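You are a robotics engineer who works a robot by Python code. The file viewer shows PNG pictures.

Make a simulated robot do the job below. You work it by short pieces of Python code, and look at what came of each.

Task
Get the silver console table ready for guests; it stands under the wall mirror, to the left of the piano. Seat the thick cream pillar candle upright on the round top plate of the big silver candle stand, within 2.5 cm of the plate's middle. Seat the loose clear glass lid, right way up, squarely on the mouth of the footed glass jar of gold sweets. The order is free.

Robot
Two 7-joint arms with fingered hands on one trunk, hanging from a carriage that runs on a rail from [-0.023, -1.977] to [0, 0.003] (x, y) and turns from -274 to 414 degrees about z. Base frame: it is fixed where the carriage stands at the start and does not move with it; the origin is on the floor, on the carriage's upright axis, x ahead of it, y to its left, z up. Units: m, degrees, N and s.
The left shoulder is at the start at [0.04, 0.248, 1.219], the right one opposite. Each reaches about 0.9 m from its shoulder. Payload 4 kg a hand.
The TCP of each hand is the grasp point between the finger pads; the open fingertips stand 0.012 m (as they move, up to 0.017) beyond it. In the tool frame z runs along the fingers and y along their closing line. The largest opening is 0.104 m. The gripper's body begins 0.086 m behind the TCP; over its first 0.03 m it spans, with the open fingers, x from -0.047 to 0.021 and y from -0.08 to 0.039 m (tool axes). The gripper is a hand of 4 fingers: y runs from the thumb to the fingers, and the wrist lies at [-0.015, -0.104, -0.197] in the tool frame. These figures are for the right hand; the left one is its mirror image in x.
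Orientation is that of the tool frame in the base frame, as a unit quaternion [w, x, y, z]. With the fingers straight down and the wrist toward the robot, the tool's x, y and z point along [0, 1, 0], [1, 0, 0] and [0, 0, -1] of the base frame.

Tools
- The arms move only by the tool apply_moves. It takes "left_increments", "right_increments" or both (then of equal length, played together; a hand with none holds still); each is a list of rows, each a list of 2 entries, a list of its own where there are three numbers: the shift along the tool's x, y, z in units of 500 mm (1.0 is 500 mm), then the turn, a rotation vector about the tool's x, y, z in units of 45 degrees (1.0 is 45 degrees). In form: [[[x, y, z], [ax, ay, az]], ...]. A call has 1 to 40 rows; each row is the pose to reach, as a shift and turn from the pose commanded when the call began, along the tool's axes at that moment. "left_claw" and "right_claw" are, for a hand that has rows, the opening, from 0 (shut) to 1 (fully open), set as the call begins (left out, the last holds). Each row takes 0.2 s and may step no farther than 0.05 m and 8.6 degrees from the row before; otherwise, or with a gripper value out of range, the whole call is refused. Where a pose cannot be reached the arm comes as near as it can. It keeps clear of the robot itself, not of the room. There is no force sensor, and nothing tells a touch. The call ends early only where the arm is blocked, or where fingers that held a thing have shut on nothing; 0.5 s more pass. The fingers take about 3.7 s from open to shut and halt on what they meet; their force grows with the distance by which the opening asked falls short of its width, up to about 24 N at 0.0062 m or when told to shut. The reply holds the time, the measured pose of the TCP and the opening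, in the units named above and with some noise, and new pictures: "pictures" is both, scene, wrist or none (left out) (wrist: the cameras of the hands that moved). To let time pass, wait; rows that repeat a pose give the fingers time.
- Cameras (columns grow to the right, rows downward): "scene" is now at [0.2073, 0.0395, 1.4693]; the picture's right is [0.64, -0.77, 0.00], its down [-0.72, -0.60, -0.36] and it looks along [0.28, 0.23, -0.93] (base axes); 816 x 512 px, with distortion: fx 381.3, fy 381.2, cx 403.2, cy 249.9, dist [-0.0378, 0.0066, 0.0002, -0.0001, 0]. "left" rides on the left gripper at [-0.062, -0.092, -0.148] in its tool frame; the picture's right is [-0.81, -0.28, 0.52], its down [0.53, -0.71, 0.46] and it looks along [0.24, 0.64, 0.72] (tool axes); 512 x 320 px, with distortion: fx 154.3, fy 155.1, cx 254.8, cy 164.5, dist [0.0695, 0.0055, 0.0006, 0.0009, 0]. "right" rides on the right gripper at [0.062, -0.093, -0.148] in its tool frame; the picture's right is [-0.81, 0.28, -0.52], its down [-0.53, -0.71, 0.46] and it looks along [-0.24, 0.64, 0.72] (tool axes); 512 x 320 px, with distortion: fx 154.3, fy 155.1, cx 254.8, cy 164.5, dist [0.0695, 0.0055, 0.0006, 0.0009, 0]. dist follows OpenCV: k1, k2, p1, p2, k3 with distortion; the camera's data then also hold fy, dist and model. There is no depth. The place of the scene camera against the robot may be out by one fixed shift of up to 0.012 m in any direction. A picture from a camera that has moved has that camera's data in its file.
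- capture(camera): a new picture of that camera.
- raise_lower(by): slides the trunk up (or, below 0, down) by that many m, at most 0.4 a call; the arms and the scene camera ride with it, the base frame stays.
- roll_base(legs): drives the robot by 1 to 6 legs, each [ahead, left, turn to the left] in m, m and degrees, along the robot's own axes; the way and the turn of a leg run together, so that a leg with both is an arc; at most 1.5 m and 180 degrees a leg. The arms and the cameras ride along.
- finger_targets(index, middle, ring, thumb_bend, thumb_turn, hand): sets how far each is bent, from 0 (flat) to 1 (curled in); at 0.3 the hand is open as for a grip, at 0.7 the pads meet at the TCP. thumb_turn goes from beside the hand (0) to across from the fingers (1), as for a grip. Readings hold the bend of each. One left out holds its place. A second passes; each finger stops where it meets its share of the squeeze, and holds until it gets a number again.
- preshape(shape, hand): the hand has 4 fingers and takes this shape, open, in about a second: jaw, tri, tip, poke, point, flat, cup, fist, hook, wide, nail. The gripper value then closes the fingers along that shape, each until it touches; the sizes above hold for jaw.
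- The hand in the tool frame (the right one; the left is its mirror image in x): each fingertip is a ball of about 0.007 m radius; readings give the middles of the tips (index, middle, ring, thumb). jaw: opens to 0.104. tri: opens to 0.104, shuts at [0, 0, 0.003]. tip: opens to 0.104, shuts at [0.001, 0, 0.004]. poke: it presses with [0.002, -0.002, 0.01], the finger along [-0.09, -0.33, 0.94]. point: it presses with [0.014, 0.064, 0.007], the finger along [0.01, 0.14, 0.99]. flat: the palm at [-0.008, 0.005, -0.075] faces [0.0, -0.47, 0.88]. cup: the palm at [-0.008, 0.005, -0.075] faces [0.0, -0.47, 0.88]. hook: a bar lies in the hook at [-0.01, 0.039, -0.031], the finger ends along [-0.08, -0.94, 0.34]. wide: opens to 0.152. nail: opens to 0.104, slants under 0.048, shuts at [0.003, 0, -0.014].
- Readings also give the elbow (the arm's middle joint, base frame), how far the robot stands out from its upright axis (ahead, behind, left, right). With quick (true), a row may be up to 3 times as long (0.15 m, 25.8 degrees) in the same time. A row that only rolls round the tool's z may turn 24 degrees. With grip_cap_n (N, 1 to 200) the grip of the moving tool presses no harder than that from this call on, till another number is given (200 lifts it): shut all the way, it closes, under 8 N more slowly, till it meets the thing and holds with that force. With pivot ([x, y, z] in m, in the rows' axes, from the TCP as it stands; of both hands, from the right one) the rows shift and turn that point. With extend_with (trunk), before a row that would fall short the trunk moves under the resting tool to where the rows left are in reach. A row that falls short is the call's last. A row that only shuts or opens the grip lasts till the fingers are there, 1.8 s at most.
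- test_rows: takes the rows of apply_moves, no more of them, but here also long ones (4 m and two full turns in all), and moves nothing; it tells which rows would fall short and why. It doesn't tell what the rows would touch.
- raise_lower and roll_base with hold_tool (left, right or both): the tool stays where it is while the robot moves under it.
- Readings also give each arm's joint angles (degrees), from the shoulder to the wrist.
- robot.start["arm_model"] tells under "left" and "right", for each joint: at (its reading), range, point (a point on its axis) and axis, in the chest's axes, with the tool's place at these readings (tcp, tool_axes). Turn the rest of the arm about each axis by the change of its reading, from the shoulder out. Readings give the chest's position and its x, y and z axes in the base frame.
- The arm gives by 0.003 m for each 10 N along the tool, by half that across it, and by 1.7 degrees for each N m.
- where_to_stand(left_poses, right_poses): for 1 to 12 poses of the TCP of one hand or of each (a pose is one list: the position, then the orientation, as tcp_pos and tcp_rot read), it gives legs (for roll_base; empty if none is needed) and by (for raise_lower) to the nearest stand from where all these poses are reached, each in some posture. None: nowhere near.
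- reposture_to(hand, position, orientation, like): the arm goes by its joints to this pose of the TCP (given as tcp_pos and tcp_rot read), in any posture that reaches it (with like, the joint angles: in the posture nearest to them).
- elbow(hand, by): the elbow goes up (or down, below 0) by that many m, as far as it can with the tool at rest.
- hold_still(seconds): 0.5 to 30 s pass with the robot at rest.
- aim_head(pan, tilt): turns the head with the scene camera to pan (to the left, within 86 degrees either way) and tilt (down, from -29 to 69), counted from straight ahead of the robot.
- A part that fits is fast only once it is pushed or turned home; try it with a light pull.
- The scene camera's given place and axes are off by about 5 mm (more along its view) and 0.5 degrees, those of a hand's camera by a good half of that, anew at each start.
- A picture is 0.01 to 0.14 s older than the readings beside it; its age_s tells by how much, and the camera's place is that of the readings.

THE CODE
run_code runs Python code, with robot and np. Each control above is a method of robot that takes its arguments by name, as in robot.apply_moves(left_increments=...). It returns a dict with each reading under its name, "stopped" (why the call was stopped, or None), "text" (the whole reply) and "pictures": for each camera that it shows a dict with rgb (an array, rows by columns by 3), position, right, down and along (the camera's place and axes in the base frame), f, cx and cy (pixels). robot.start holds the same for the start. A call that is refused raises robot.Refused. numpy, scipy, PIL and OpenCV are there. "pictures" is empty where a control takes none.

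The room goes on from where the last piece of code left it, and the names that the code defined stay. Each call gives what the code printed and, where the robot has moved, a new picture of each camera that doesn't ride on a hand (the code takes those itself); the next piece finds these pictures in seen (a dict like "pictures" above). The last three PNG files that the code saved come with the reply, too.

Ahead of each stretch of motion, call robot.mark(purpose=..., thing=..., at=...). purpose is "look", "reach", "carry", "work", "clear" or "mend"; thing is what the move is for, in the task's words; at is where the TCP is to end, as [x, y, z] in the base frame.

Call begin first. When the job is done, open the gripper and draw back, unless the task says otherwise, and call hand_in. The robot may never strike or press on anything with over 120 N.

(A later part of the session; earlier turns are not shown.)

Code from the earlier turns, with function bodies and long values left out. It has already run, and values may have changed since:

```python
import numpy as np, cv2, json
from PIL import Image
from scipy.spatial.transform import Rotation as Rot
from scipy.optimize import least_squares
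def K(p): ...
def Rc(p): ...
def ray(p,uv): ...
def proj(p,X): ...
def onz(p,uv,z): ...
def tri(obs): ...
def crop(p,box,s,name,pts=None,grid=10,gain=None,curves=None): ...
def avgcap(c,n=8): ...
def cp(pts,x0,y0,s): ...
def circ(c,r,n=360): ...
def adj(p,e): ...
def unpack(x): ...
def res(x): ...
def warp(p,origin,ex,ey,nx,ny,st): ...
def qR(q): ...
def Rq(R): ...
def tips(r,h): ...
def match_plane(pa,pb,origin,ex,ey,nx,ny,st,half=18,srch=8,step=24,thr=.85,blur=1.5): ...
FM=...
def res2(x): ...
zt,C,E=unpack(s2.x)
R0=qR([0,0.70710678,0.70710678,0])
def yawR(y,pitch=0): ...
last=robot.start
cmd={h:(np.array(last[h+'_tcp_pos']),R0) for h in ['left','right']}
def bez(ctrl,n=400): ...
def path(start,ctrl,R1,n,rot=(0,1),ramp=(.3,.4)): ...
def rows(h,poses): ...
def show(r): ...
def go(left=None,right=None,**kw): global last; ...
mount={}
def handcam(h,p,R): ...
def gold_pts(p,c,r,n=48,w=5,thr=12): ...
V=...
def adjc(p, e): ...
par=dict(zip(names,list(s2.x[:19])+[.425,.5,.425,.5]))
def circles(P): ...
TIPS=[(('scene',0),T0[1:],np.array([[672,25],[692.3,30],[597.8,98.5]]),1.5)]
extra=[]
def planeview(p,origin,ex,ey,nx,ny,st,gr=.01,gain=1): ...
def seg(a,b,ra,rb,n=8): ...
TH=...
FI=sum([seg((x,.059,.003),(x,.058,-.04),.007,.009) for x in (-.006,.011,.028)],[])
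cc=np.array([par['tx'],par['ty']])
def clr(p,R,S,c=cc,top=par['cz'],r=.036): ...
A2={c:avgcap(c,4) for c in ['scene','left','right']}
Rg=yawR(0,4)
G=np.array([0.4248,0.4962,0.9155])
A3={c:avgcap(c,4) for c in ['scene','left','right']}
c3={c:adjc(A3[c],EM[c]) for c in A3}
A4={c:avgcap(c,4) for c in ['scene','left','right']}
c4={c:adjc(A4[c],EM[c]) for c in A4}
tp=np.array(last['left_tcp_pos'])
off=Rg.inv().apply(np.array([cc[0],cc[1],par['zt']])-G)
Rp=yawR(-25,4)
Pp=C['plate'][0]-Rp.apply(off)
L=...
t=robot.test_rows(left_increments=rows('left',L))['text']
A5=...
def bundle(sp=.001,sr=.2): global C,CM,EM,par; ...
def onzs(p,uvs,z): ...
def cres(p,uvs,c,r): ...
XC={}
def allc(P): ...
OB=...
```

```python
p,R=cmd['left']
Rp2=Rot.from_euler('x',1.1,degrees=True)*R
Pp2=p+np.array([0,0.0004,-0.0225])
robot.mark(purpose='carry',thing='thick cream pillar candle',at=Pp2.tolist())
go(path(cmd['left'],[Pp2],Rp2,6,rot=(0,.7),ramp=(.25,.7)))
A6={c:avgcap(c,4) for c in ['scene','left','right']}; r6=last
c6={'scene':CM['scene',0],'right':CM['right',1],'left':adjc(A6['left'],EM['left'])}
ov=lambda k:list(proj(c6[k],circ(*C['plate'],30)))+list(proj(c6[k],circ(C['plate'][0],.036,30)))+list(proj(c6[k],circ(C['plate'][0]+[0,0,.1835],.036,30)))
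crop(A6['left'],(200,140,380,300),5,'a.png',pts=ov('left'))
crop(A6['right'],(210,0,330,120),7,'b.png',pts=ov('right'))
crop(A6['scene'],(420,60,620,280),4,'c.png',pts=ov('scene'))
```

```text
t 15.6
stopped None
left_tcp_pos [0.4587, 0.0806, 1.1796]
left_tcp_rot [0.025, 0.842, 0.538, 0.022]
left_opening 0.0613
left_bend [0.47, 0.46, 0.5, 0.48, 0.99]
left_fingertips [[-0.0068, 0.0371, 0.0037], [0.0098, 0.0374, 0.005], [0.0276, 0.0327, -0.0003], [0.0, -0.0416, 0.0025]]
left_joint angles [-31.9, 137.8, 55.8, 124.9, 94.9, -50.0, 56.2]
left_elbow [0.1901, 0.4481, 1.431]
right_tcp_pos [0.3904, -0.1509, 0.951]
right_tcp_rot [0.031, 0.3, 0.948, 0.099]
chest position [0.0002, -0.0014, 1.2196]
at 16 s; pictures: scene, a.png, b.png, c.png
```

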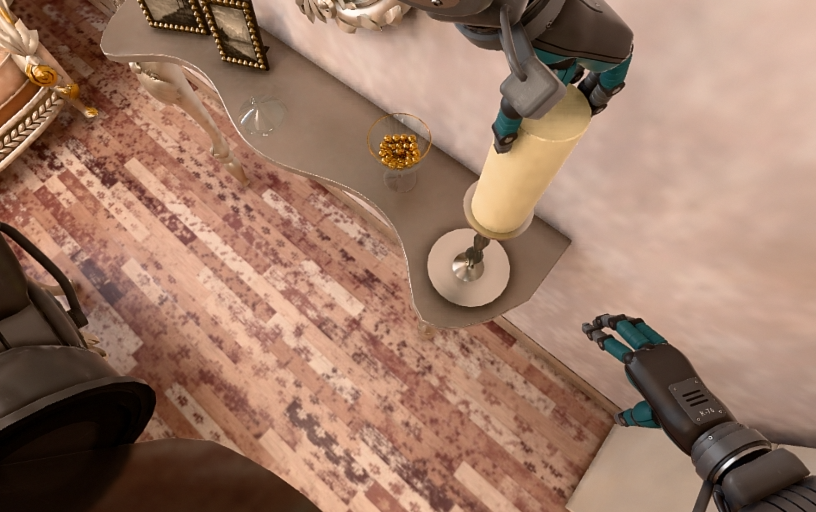

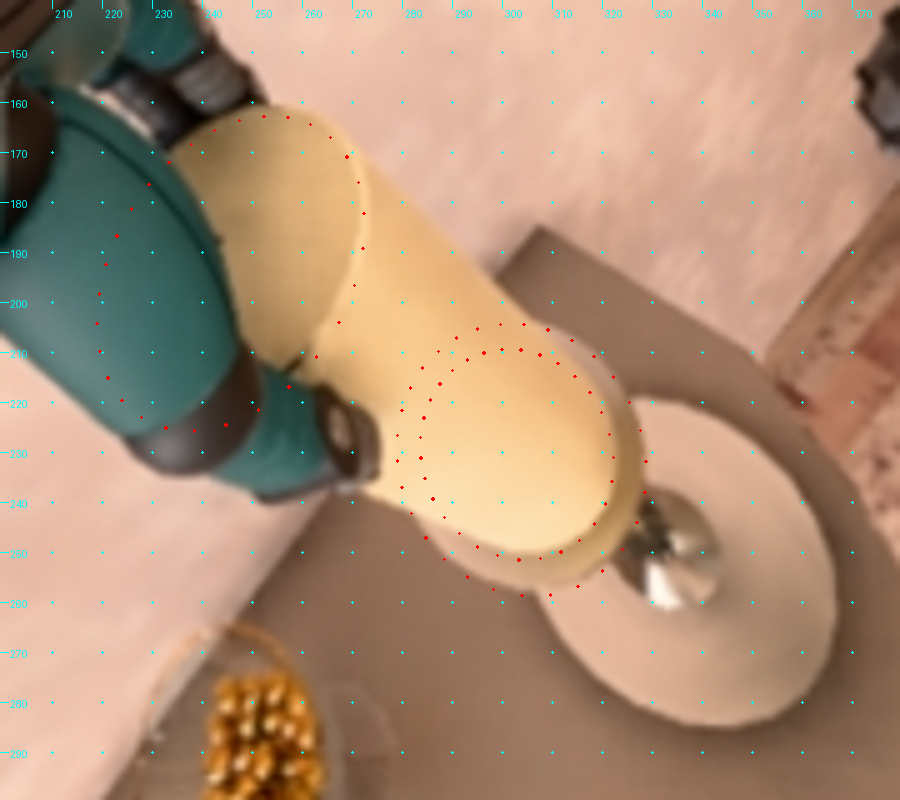

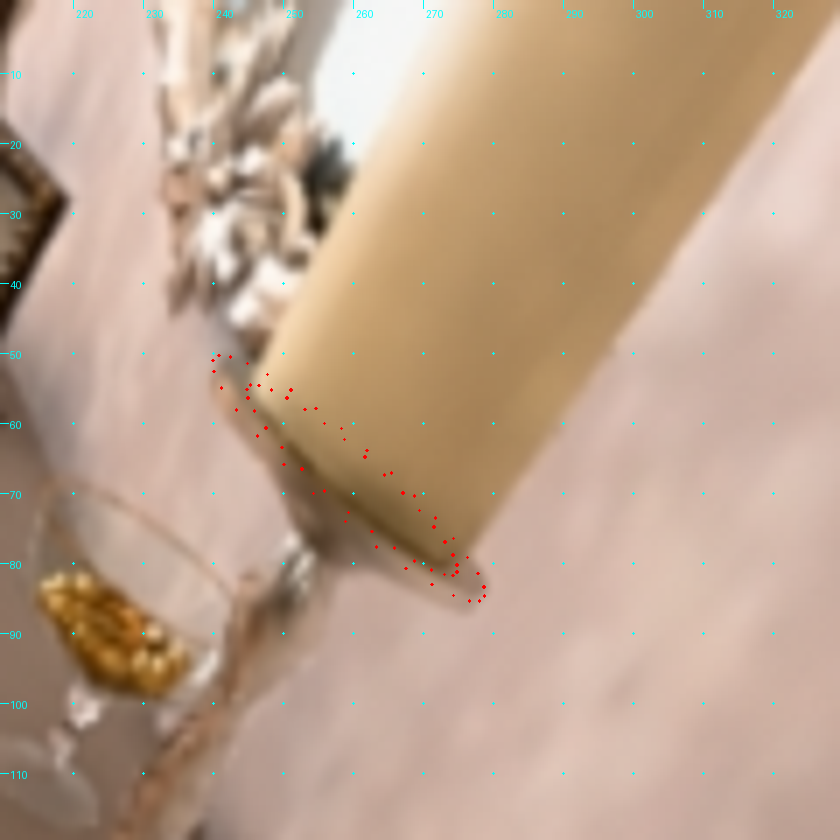

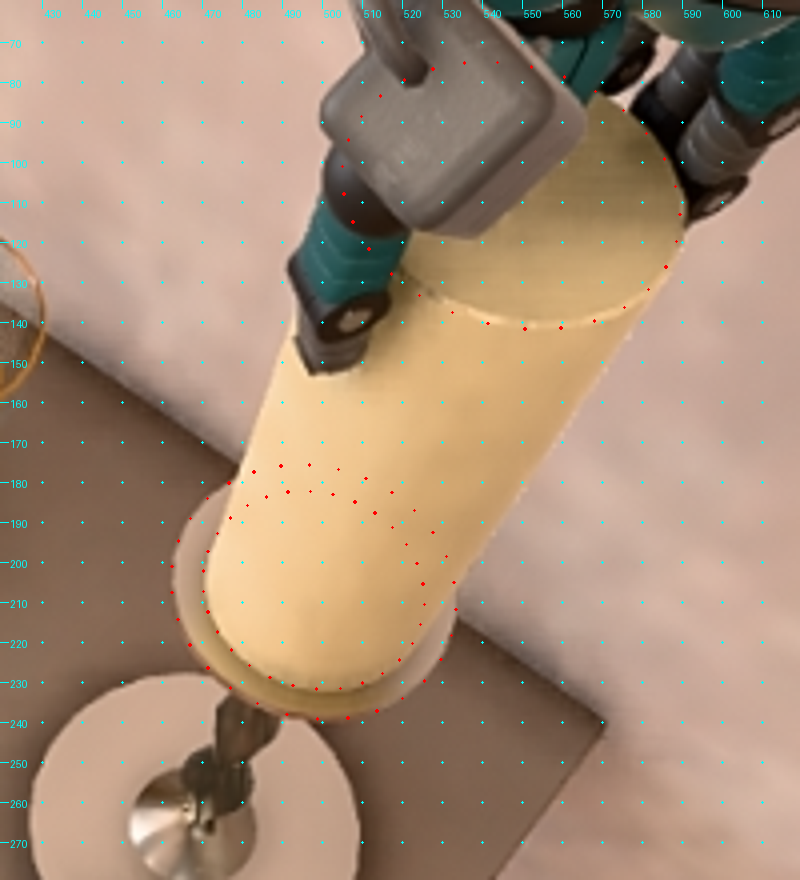

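```python
A6['right']=avgcap('right',16); A6['scene']=avgcap('scene',16)
def sideview(p,c,w=.16,z0=.72,z1=.85,sc=3500,gain=3):
    d=np.array(c[:2])-p['position'][:2]; d/=np.linalg.norm(d); ex=np.array([d[1],-d[0],0])
    return planeview(p,np.r_[c[:2],z1]-ex*w/2,ex,(0,0,-1),int(w*sc),int((z1-z0)*sc),1/sc,gain=gain)
def withrgb(p,q): p=dict(p); p['rgb']=q['rgb']; return p
lc=C['lid'][0]
vs=[withrgb(CM['scene',0],A6['scene']),withrgb(CM['right',1],A6['right'])]+[adjc(a['left'],EM['left']) for a in (A2,A3,A4,A6)]
ims=[sideview(p,lc) for p in vs]
Image.fromarray(np.vstack([np.hstack(ims[i:i+2]) for i in (0,2,4)])).save('a.png')
crop(A4['left'],(205,225,275,300),14,'b.png',gain=4)
crop(A6['scene'],(228,85,298,145),16,'c.png',gain=4)
```

```text
at 16 s; pictures: a.png, b.png, c.png
```

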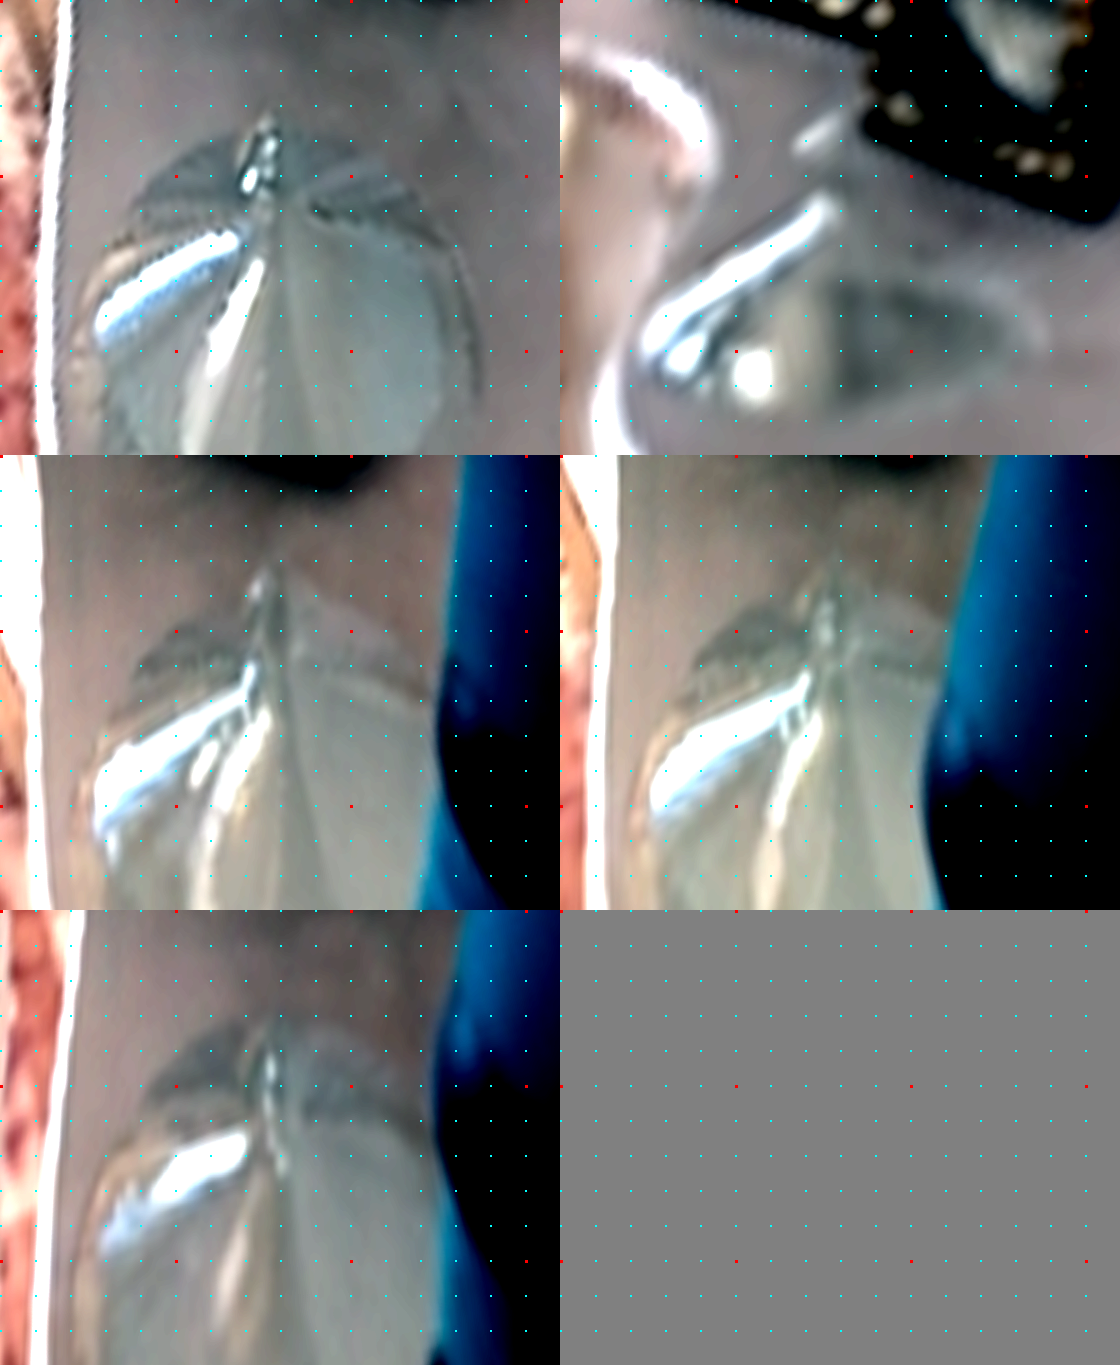

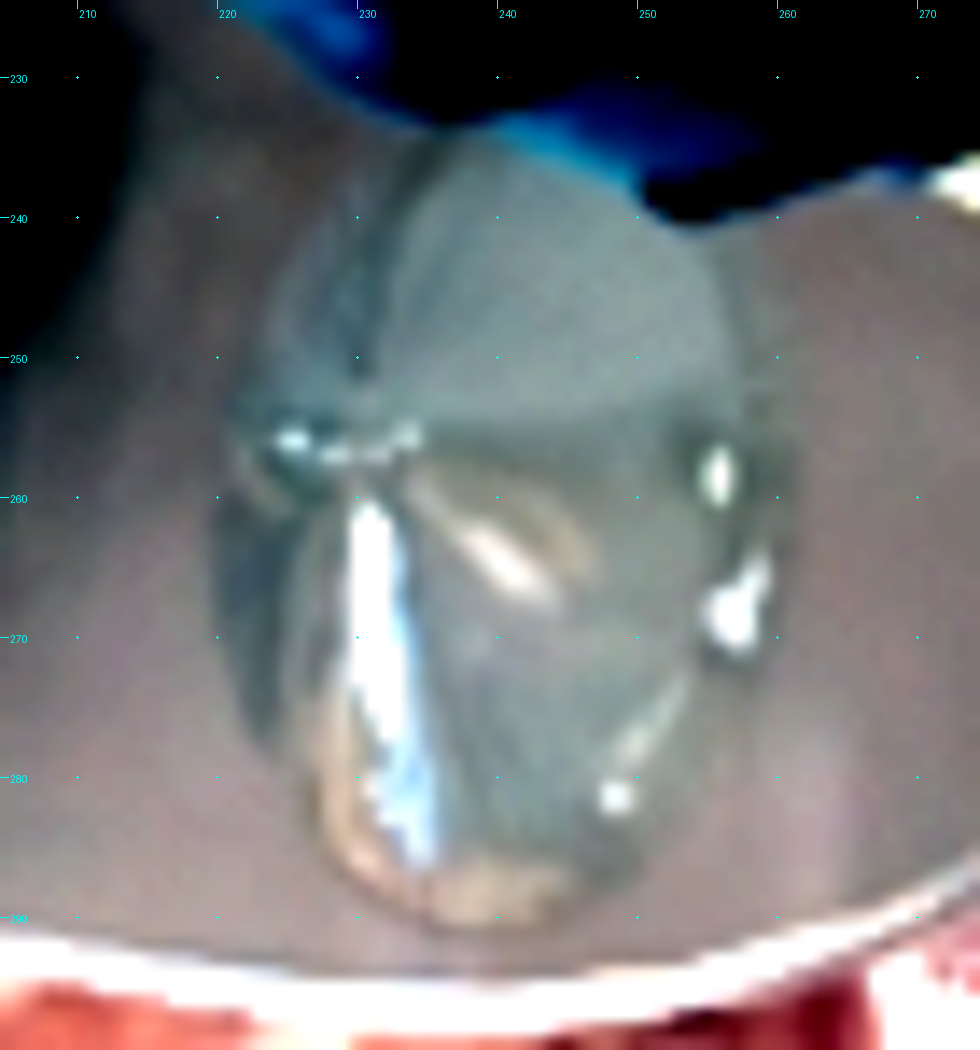

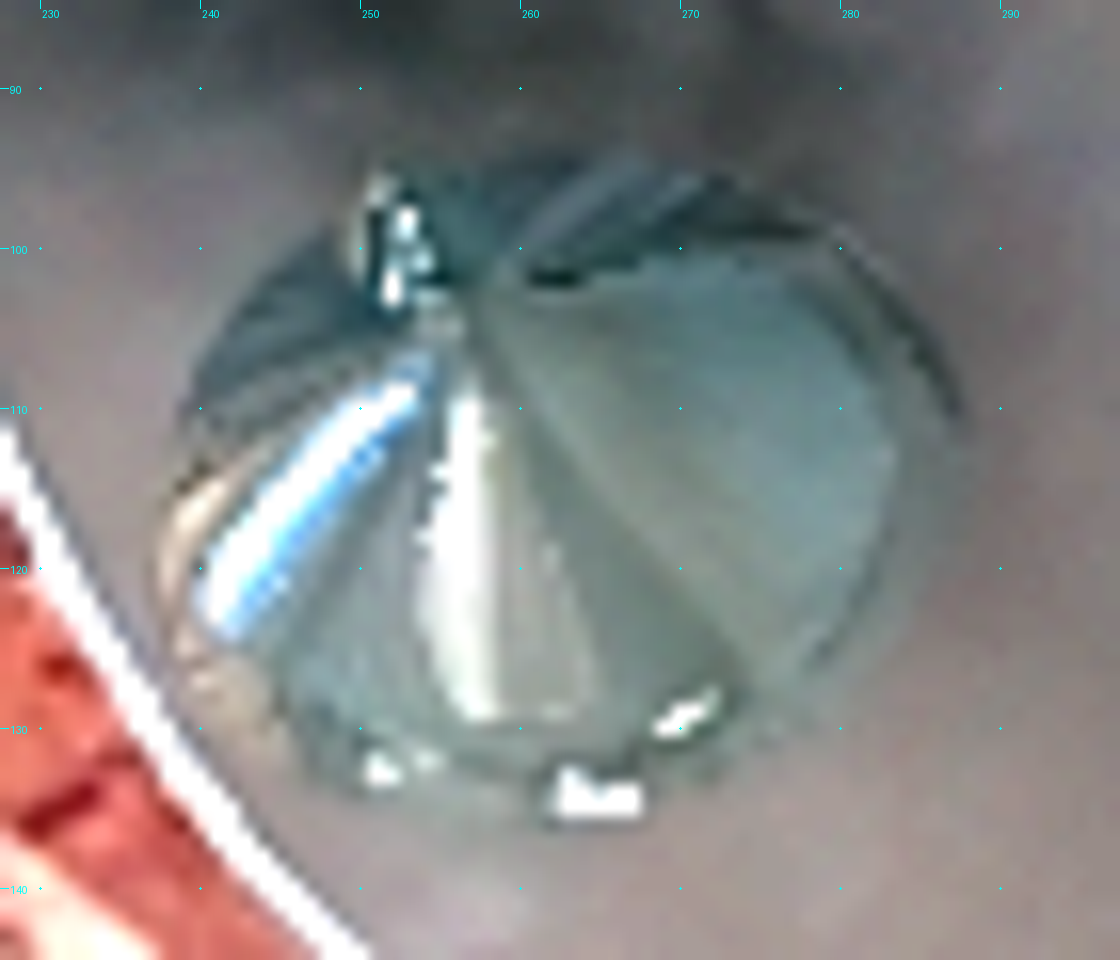

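```python
p,R=cmd['left']
H=np.array([0.463,0.663,0.865])
ctrl=[p+[-.003,.001,.06],p+[-.004,.002,.13],p+[-.01,.05,.15],(0.44,0.42,1.25),(0.455,0.66,1.06),(H[0],H[1],0.98),H]
L=path(cmd['left'],ctrl,R0,25,rot=(.15,.8),ramp=(.3,.4))
for q,Rr_ in L[:8]: print(q,round(clr(q,Rr_,TH,C['plate'][0][:2],1.198),4),round(clr(q,Rr_,FI,C['plate'][0][:2],1.198),4))
print(np.linalg.norm(np.diff([q for q,_ in L],axis=0),axis=1).max())
t=robot.test_rows(left_increments=rows('left',L))['text']; print(t)
if 'fall short' not in t:
    robot.mark(purpose='clear',thing='thick cream pillar candle',at=p.tolist())
    go([cmd['left']],left_claw=1.0)
    A7={c:avgcap(c,2) for c in ['scene','left','right']}
    crop(A7['scene'],(420,40,640,280),4,'c.png',pts=ov('scene'))
```

```text
[0.4578 0.0816 1.181 ] 0.0056 0.0119
[0.4572 0.082  1.195 ] 0.0112 0.0131
[0.4562 0.0841 1.2175] 0.0226 0.0206
[0.4547 0.0944 1.2456] 0.0453 0.0427
[0.4528 0.1238 1.2661] 0.0738 0.062
[0.4513 0.1646 1.2705] 0.101 0.0716
[0.4503 0.2084 1.265 ] 0.1306 0.0892
[0.4497 0.2523 1.254 ] 0.1631 0.1183
0.04520493648233094
every row is in reach
left fingertips at the last pose, as now bent (base frame): [[0.5, 0.656, 0.861], [0.501, 0.673, 0.861], [0.496, 0.69, 0.865], [0.421, 0.663, 0.862]]
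t 17.1
stopped None
left_tcp_pos [0.4583, 0.0822, 1.1783]
left_tcp_rot [0.023, 0.842, 0.538, 0.023]
left_opening 0.0959
left_bend [0.3, 0.3, 0.3, 0.34, 0.97]
left_fingertips [[-0.0066, 0.0593, 0.0036], [0.0112, 0.0591, 0.0038], [0.0267, 0.0595, 0.0004], [0.0003, -0.0601, 0.0015]]
left_joint angles [-32.1, 137.9, 55.5, 125.0, 94.6, -49.8, 56.3]
left_elbow [0.1931, 0.4488, 1.4269]
right_tcp_pos [0.3904, -0.1508, 0.9512]
right_tcp_rot [0.031, 0.3, 0.948, 0.099]
chest position [0.0001, -0.0013, 1.2195]
at 18 s; pictures: scene, c.png
```

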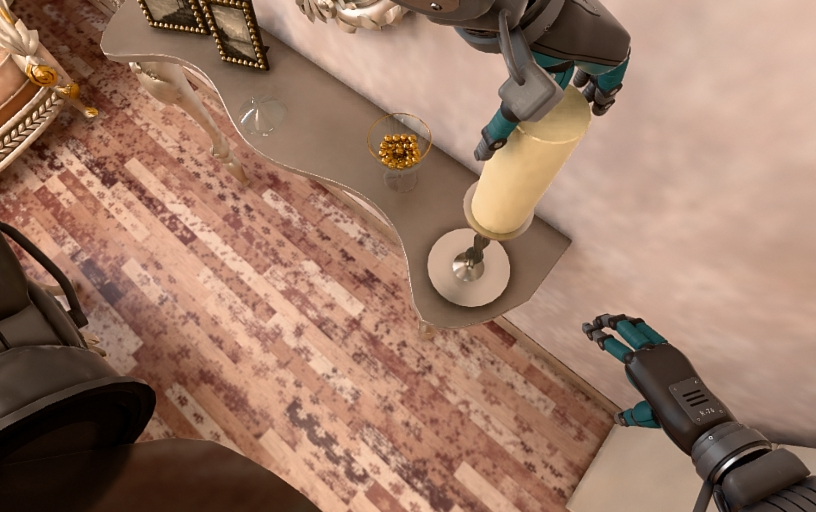

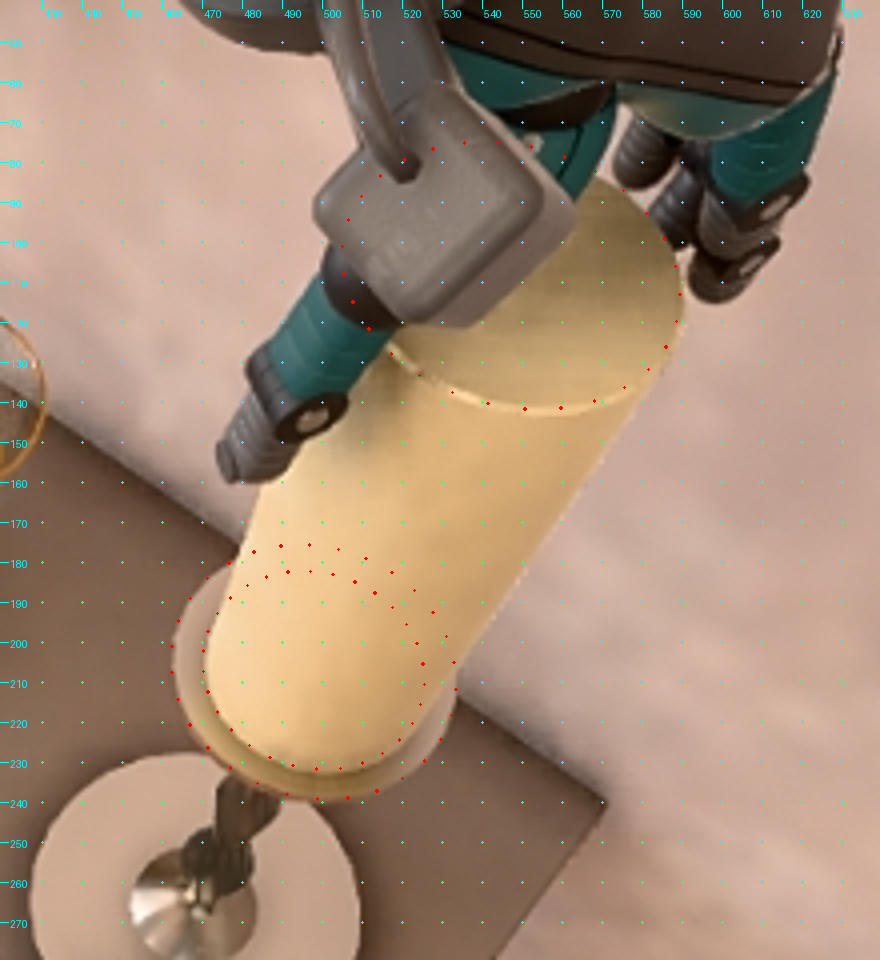

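```python
robot.mark(purpose='reach',thing='loose clear glass lid',at=[0.463,0.663,0.808])
go(L)
A8={c:avgcap(c,8) for c in ['scene','left','right']}; r8=last
c8={'scene':withrgb(CM['scene',0],A8['scene']),'right':withrgb(CM['right',1],A8['right']),'left':adjc(A8['left'],EM['left'])}
crop(A8['left'],(215,140,355,280),8,'a.png',gain=3)
Image.fromarray(np.hstack([sideview(c8[k],lc,z0=.68,z1=.9,sc=3000) for k in c8])).save('b.png')
Image.fromarray(np.vstack([A8['left']['rgb'],A8['right']['rgb']])).resize((1024,1280),Image.LANCZOS).save('c.png')
```

```text
t 23.2
stopped None
left_tcp_pos [0.4619, 0.6622, 0.8655]
left_tcp_rot [0.001, 0.707, 0.708, -0.002]
left_opening 0.0959
left_bend [0.3, 0.3, 0.3, 0.34, 0.97]
left_fingertips [[-0.0054, 0.0592, 0.0026], [0.0112, 0.0591, 0.0038], [0.0272, 0.0595, -0.0004], [0.0003, -0.0601, 0.0015]]
left_joint angles [-19.6, 69.0, 18.5, 80.0, 83.8, -49.3, -21.2]
left_elbow [0.0333, 0.556, 1.1065]
right_tcp_pos [0.3903, -0.1508, 0.9512]
right_tcp_rot [0.031, 0.3, 0.948, 0.099]
chest position [0.0001, -0.0013, 1.2191]
at 25 s; pictures: scene, a.png, b.png, c.png
```

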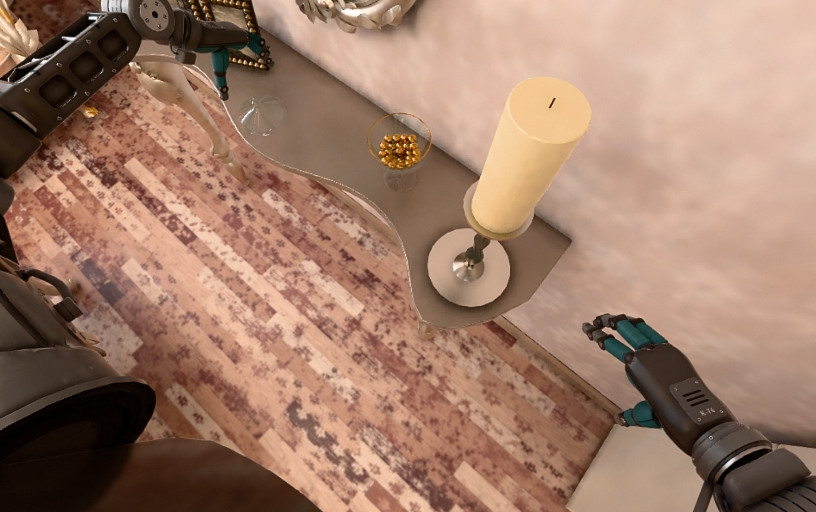

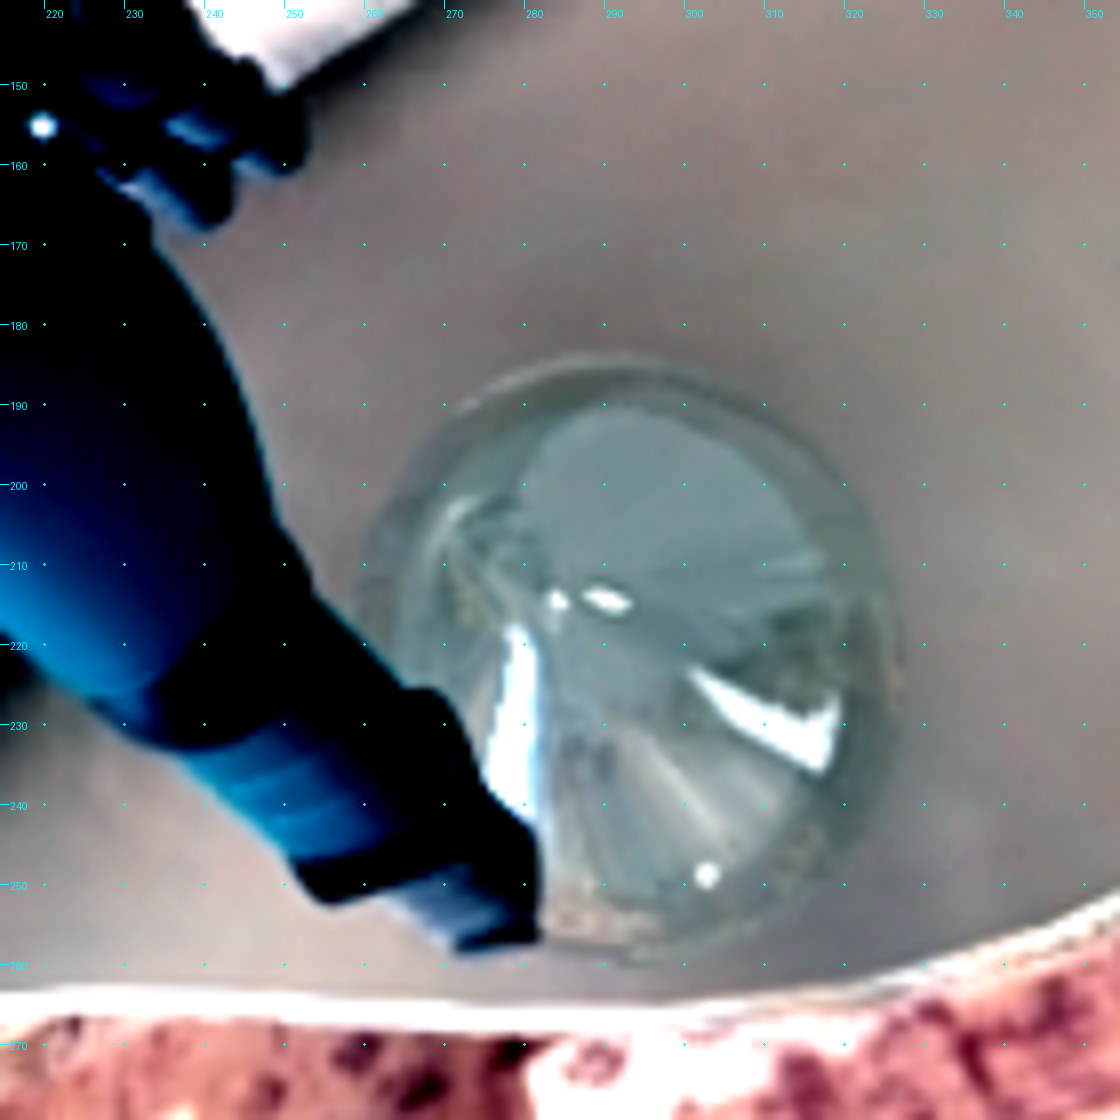

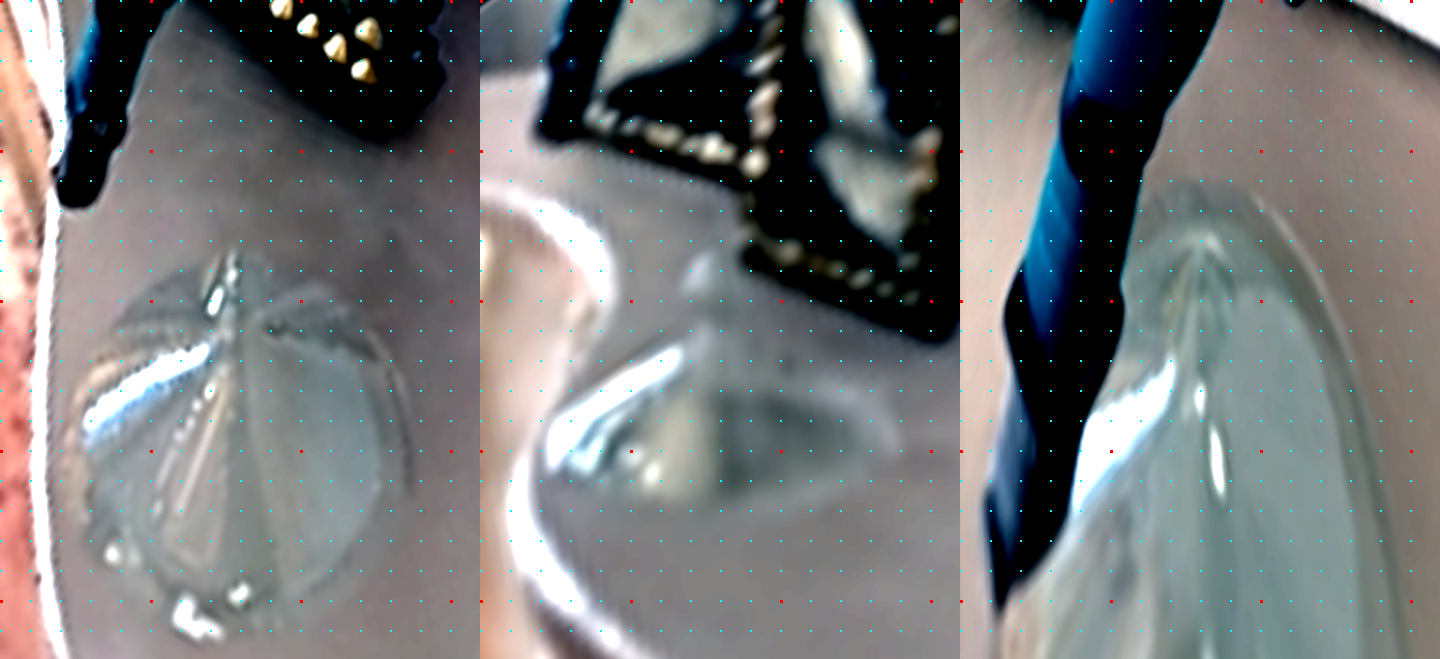

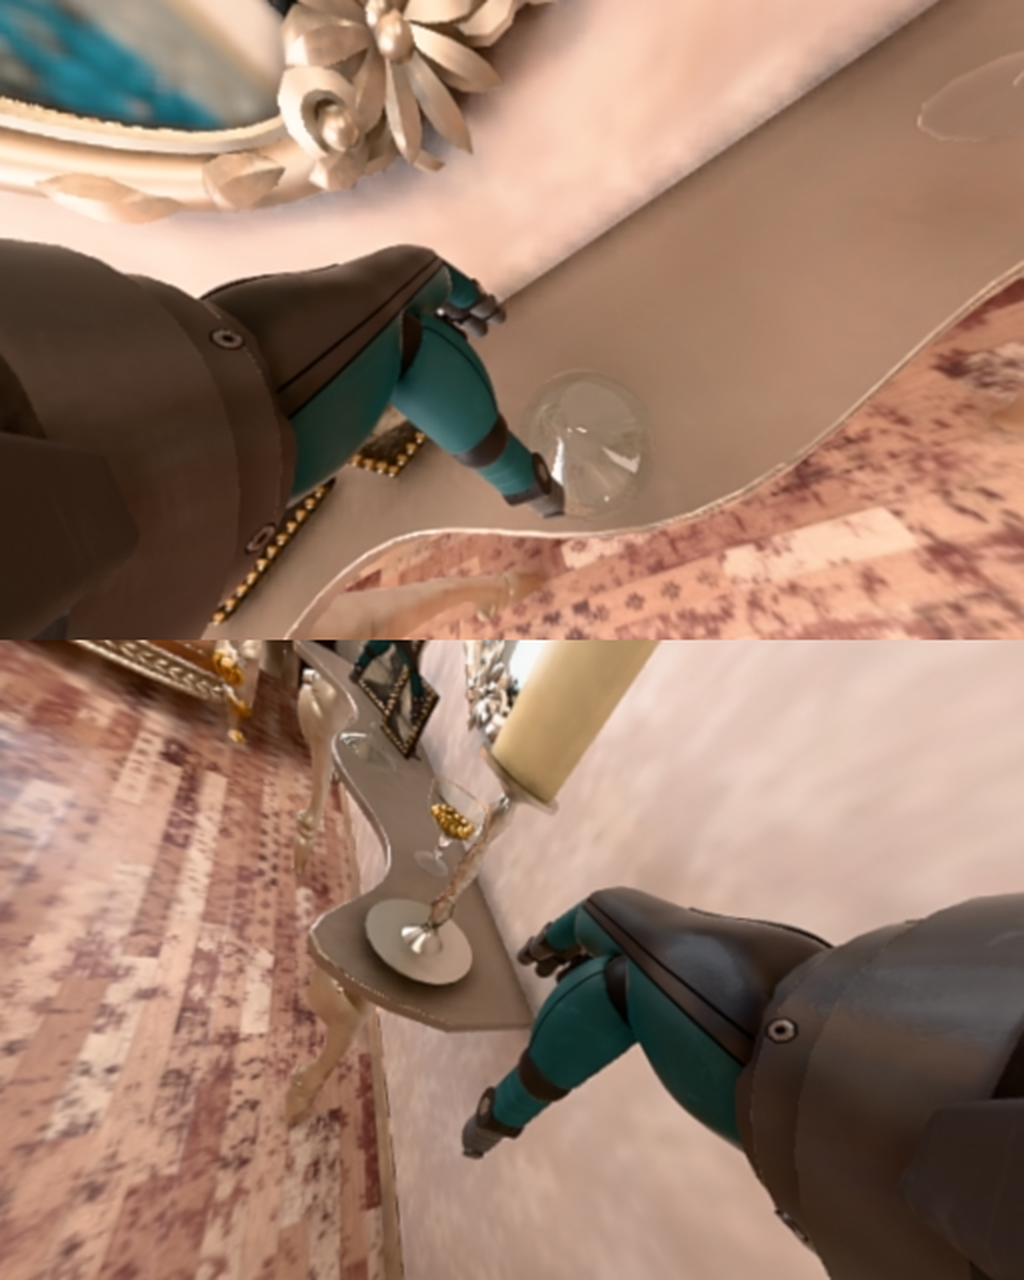

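```python
V['left',8]=A8['left']; V['left',4]=A4['left']; V['left',2]=A2['left']
l8=cp([(358,610),(375,520),(420,445),(490,380),(600,350),(700,368),(790,420),(860,500),(900,610),(900,730),(865,840),(790,915),(700,952),(620,962)],215,140,8)
l4=cp([(210,560),(215,660),(255,750),(320,860),(400,915),(490,938),(580,915),(660,865),(750,730),(798,560),(790,400),(262,300),(330,190)],205,225,14)
l2=cp([(182,640),(205,750),(262,850),(340,940),(420,965),(520,930),(620,850),(720,730),(770,590),(785,450),(210,510),(300,230),(400,135)],195,220,14)
OB+=[('lid',('left',8),l8),('lid',('left',4),l4),('lid',('left',2),l2)]
for k,a in ((2,A2),(4,A4)):
    g=gold_pts(adjc(a['left'],EM['left']),*C['rim'],n=32); OB.append(('rim',('left',k),g))
par['lz']=.755; XC['lid']=lambda P:((P['lx'],P['ly'],P['lz']),P['lr'])
bundle()
f=least_squares(lambda x:cres(c8['left'],l8,np.r_[x[:2],par['lz']],x[2]),[.463,.666,.059]); print('in this view alone',f.x,f.fun.std())
lc=C['lid'][0]
ax=[np.r_[f.x[:2],z] for z in (.79,.80,.81,.82)]
crop(A8['left'],(258,190,303,235),22,'a.png',gain=6,pts=list(proj(c8['left'],ax))+list(proj(c8['left'],circ(np.r_[f.x[:2],.804],.01,16))))
print(CM['left',8]['position']-mount['left'][0][[1,0,2]]*[1,1,-1], cmd['left'][0])
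```

```text
rms 0.7546734119228565
{'zt': (0.7495, 0.0018), 'jx': (0.5369, 0.0017), 'jy': (0.3162, 0.001), 'jz': (0.8848, 0.0016), 'jr': (0.0573, 0.0002), 'px': (0.4616, 0.0015), 'py': (0.0842, 0.0008), 'pz': (1.0144, 0.0014), 'pr': (0.0463, 0.0002), 'fz': (0.7742, 0.0017), 'fr': (0.0784, 0.0003), 'cx': (0.4683, 0.0018), 'cy': (0.4494, 0.0013), 'cz': (0.9331, 0.0016), 'cr': (0.0359, 0.0002), 'jfr': (0.0357, 0.0005), 'lx': (0.4624, 0.0022), 'ly': (0.6641, 0.0022), 'lr': (0.0594, 0.0005), 'tx': (0.4267, 0.0018), 'ty': (0.5003, 0.0015), 'bx': (0.4262, 0.0019), 'by': (0.4991, 0.0014), 'b5x': (0.4616, 0.0015), 'b5y': (0.0804, 0.0008), 'b5z': (1.036, 0.0014), 't5x': (0.4615, 0.0017), 't5y': (0.0844, 0.0008), 'lz': (0.7562, 0.0027)}
scene [0.0048 0.0093 0.0115] [-0.3457  0.0905  0.1843]
left [-0.0006  0.0014  0.0004] [0.2389 0.0544 0.0637]
right [-0.0004 -0.0011 -0.0012] [-0.2531 -0.0246 -0.1325]
in this view alone [0.4612 0.6634 0.0587] 0.4699663322022126
[0.4627 0.6654 0.8661] [0.463 0.663 0.865]
at 25 s; pictures: a.png
```

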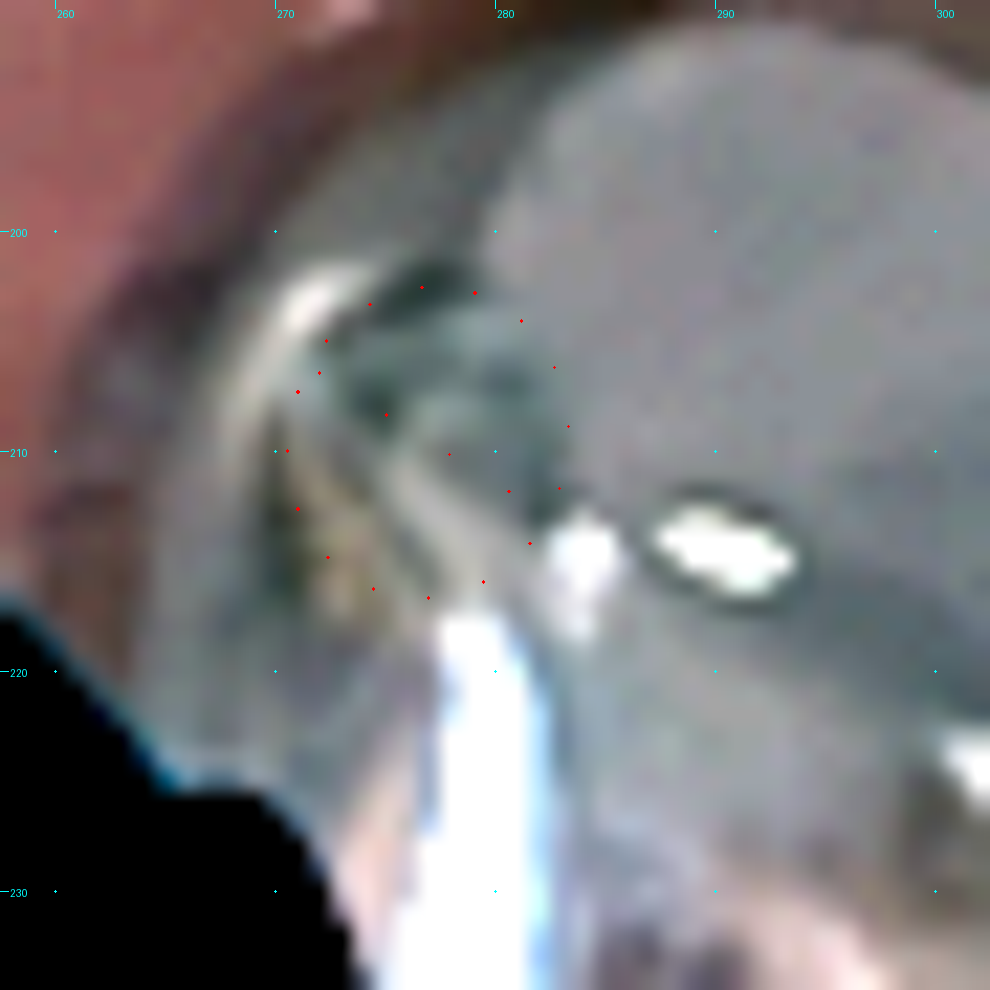

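```python
GL=np.array([0.4620,0.6623,0.8065])
robot.mark(purpose='reach',thing='loose clear glass lid',at=GL.tolist())
go(path(cmd['left'],[GL],R0,8,ramp=(.3,.6)),left_claw=0.45)
def snap(n=4):
    A={c:avgcap(c,n) for c in ['scene','left','right']}
    return A,{'scene':withrgb(CM['scene',0],A['scene']),'right':withrgb(CM['right',1],A['right']),'left':adjc(A['left'],EM['left'])}
A9,c9=snap(6); r9=last
crop(A9['left'],(215,130,355,270),8,'a.png',gain=2.5,pts=proj(c9['left'],tips(last,'left')))
Image.fromarray(np.hstack([sideview(c9[k],lc,z0=.68,z1=.9,sc=3500,gain=2) for k in ['scene','right']])).save('b.png')
```

```text
t 26.6
stopped None
left_tcp_pos [0.4619, 0.6627, 0.8077]
left_tcp_rot [0.001, 0.707, 0.708, -0.002]
left_opening 0.0467
left_bend [0.52, 0.52, 0.52, 0.52, 1.0]
left_fingertips [[-0.0055, 0.0311, 0.0041], [0.0112, 0.0293, 0.0036], [0.0269, 0.0312, 0.0], [-0.0005, -0.0305, 0.0024]]
left_joint angles [-12.7, 65.4, 8.4, 74.3, 83.7, -44.4, -25.8]
left_elbow [0.0437, 0.5462, 1.0849]
right_tcp_pos [0.3903, -0.1507, 0.9512]
right_tcp_rot [0.031, 0.3, 0.948, 0.099]
chest position [0.0001, -0.0013, 1.2193]
at 27 s; pictures: scene, a.png, b.png
```

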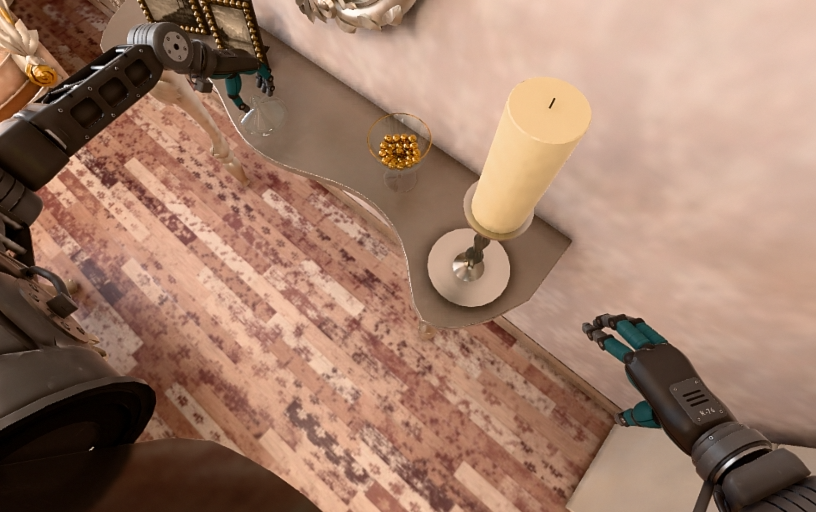

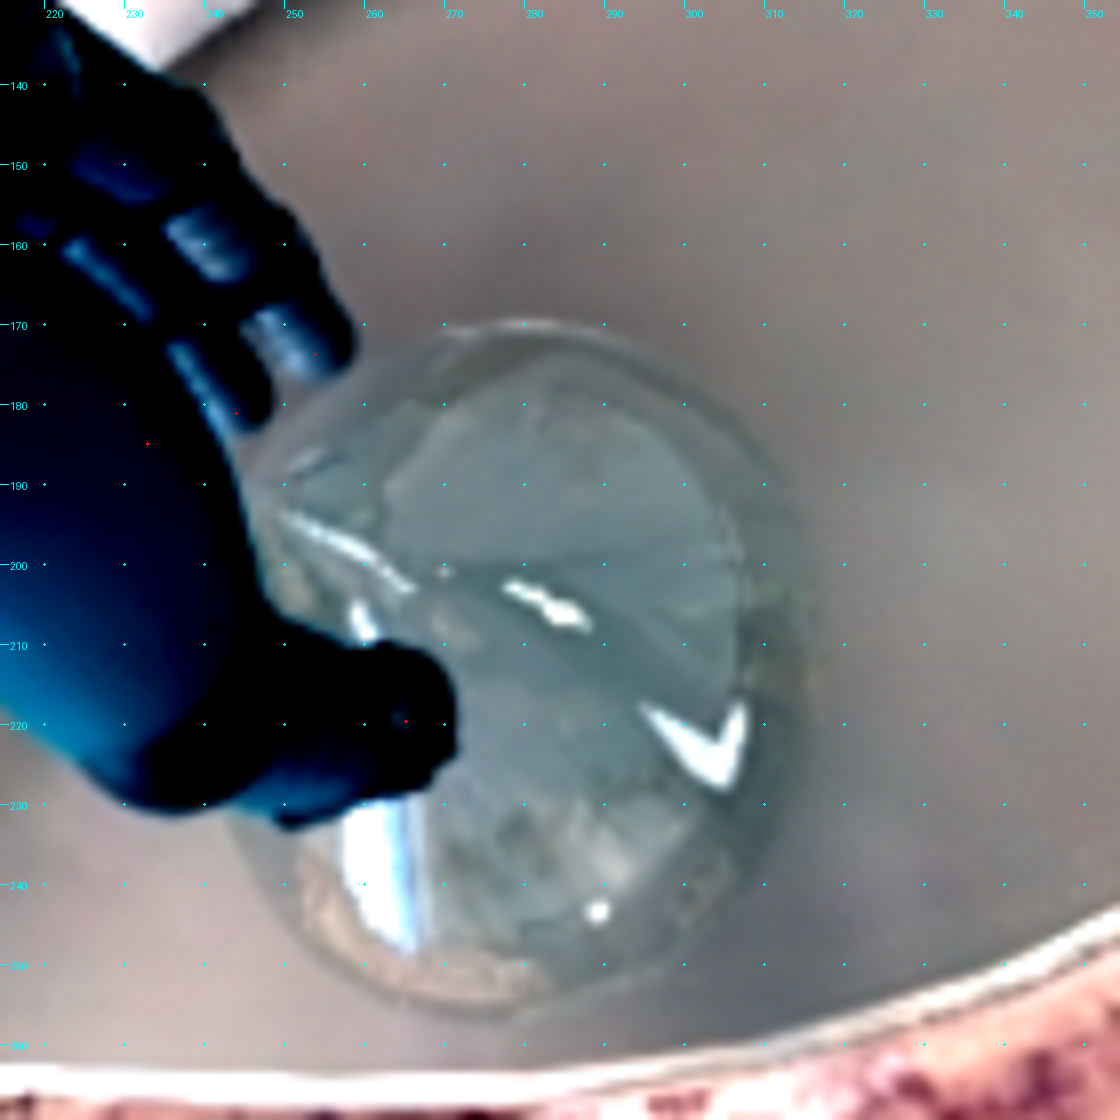

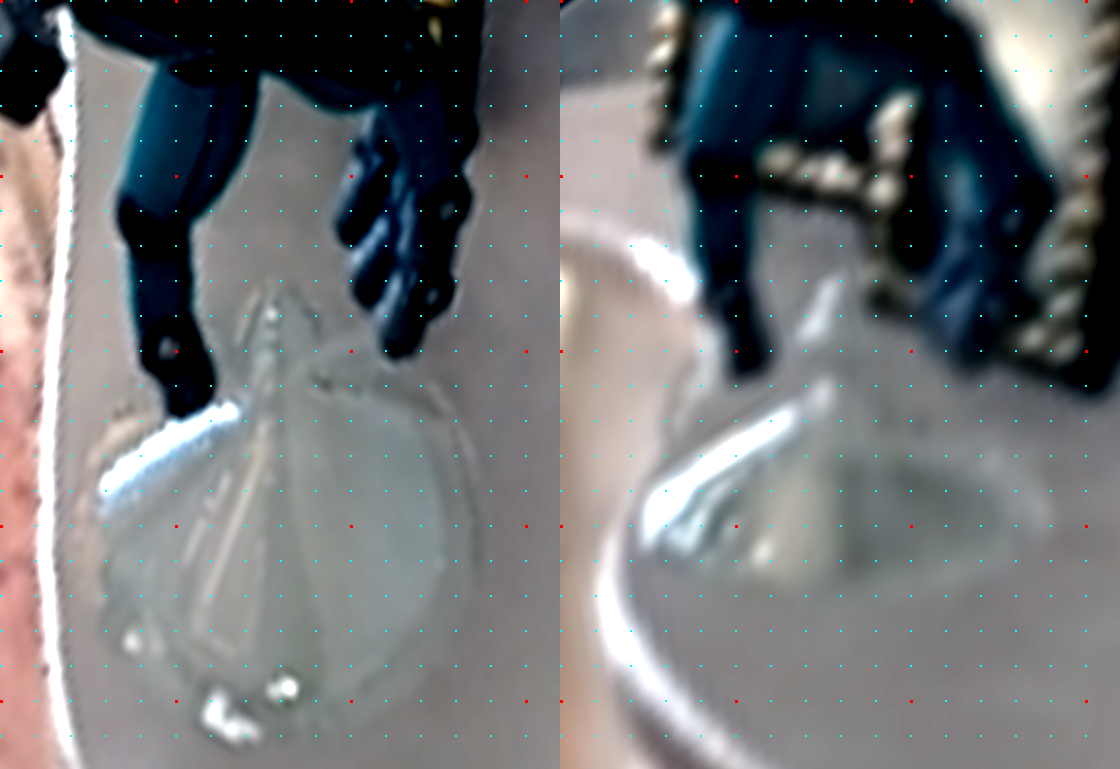

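```python
l9=cp([(245,480),(300,415),(370,360),(450,327),(530,317),(620,333),(710,390),(780,470),(812,570),(815,690),(785,810),(735,900),(660,970),(570,1007),(480,1022),(390,1008),(310,965),(250,895),(222,820)],215,130,8)
V['left',9]=A9['left']; OB.append(('lid',('left',9),l9))
f=least_squares(lambda x:cres(c9['left'],l9,x,par['lr']),[.463,.666,.756]); print('fixed r',f.x,f.fun.std())
f2=least_squares(lambda x:cres(c9['left'],l9,np.r_[x[:2],par['lz']],x[2]),[.463,.666,.059]); print('fixed z',f2.x)
def tcp_from(p,h='left'):
    R=Rot.from_matrix(Rc(p)@mount[h][1].T); return p['position']-R.apply(mount[h][0]),R
t9,R9=tcp_from(A9['left']); print(t9,np.degrees((R9*R0.inv()).as_rotvec()))
ax=[np.r_[f2.x[:2],z] for z in (.79,.80,.81,.82)]
crop(A9['left'],(235,170,280,215),22,'a.png',gain=5,pts=list(proj(c9['left'],ax))+list(proj(c9['left'],circ(np.r_[f2.x[:2],.804],.012,16))))
crop(A9['scene'],(235,80,280,120),22,'b.png',gain=4,pts=list(proj(c9['scene'],ax))+list(proj(c9['scene'],circ(np.r_[f2.x[:2],.804],.012,16)))+list(proj(c9['scene'],tips(r9,'left'))))
```

```text
fixed r [0.4626 0.6653 0.7564] 0.38383148496539915
fixed z [0.4627 0.6654 0.0594]
[0.4624 0.6633 0.8077] [-0.3806 -0.0208  0.0759]
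at 27 s; pictures: a.png, b.png
```

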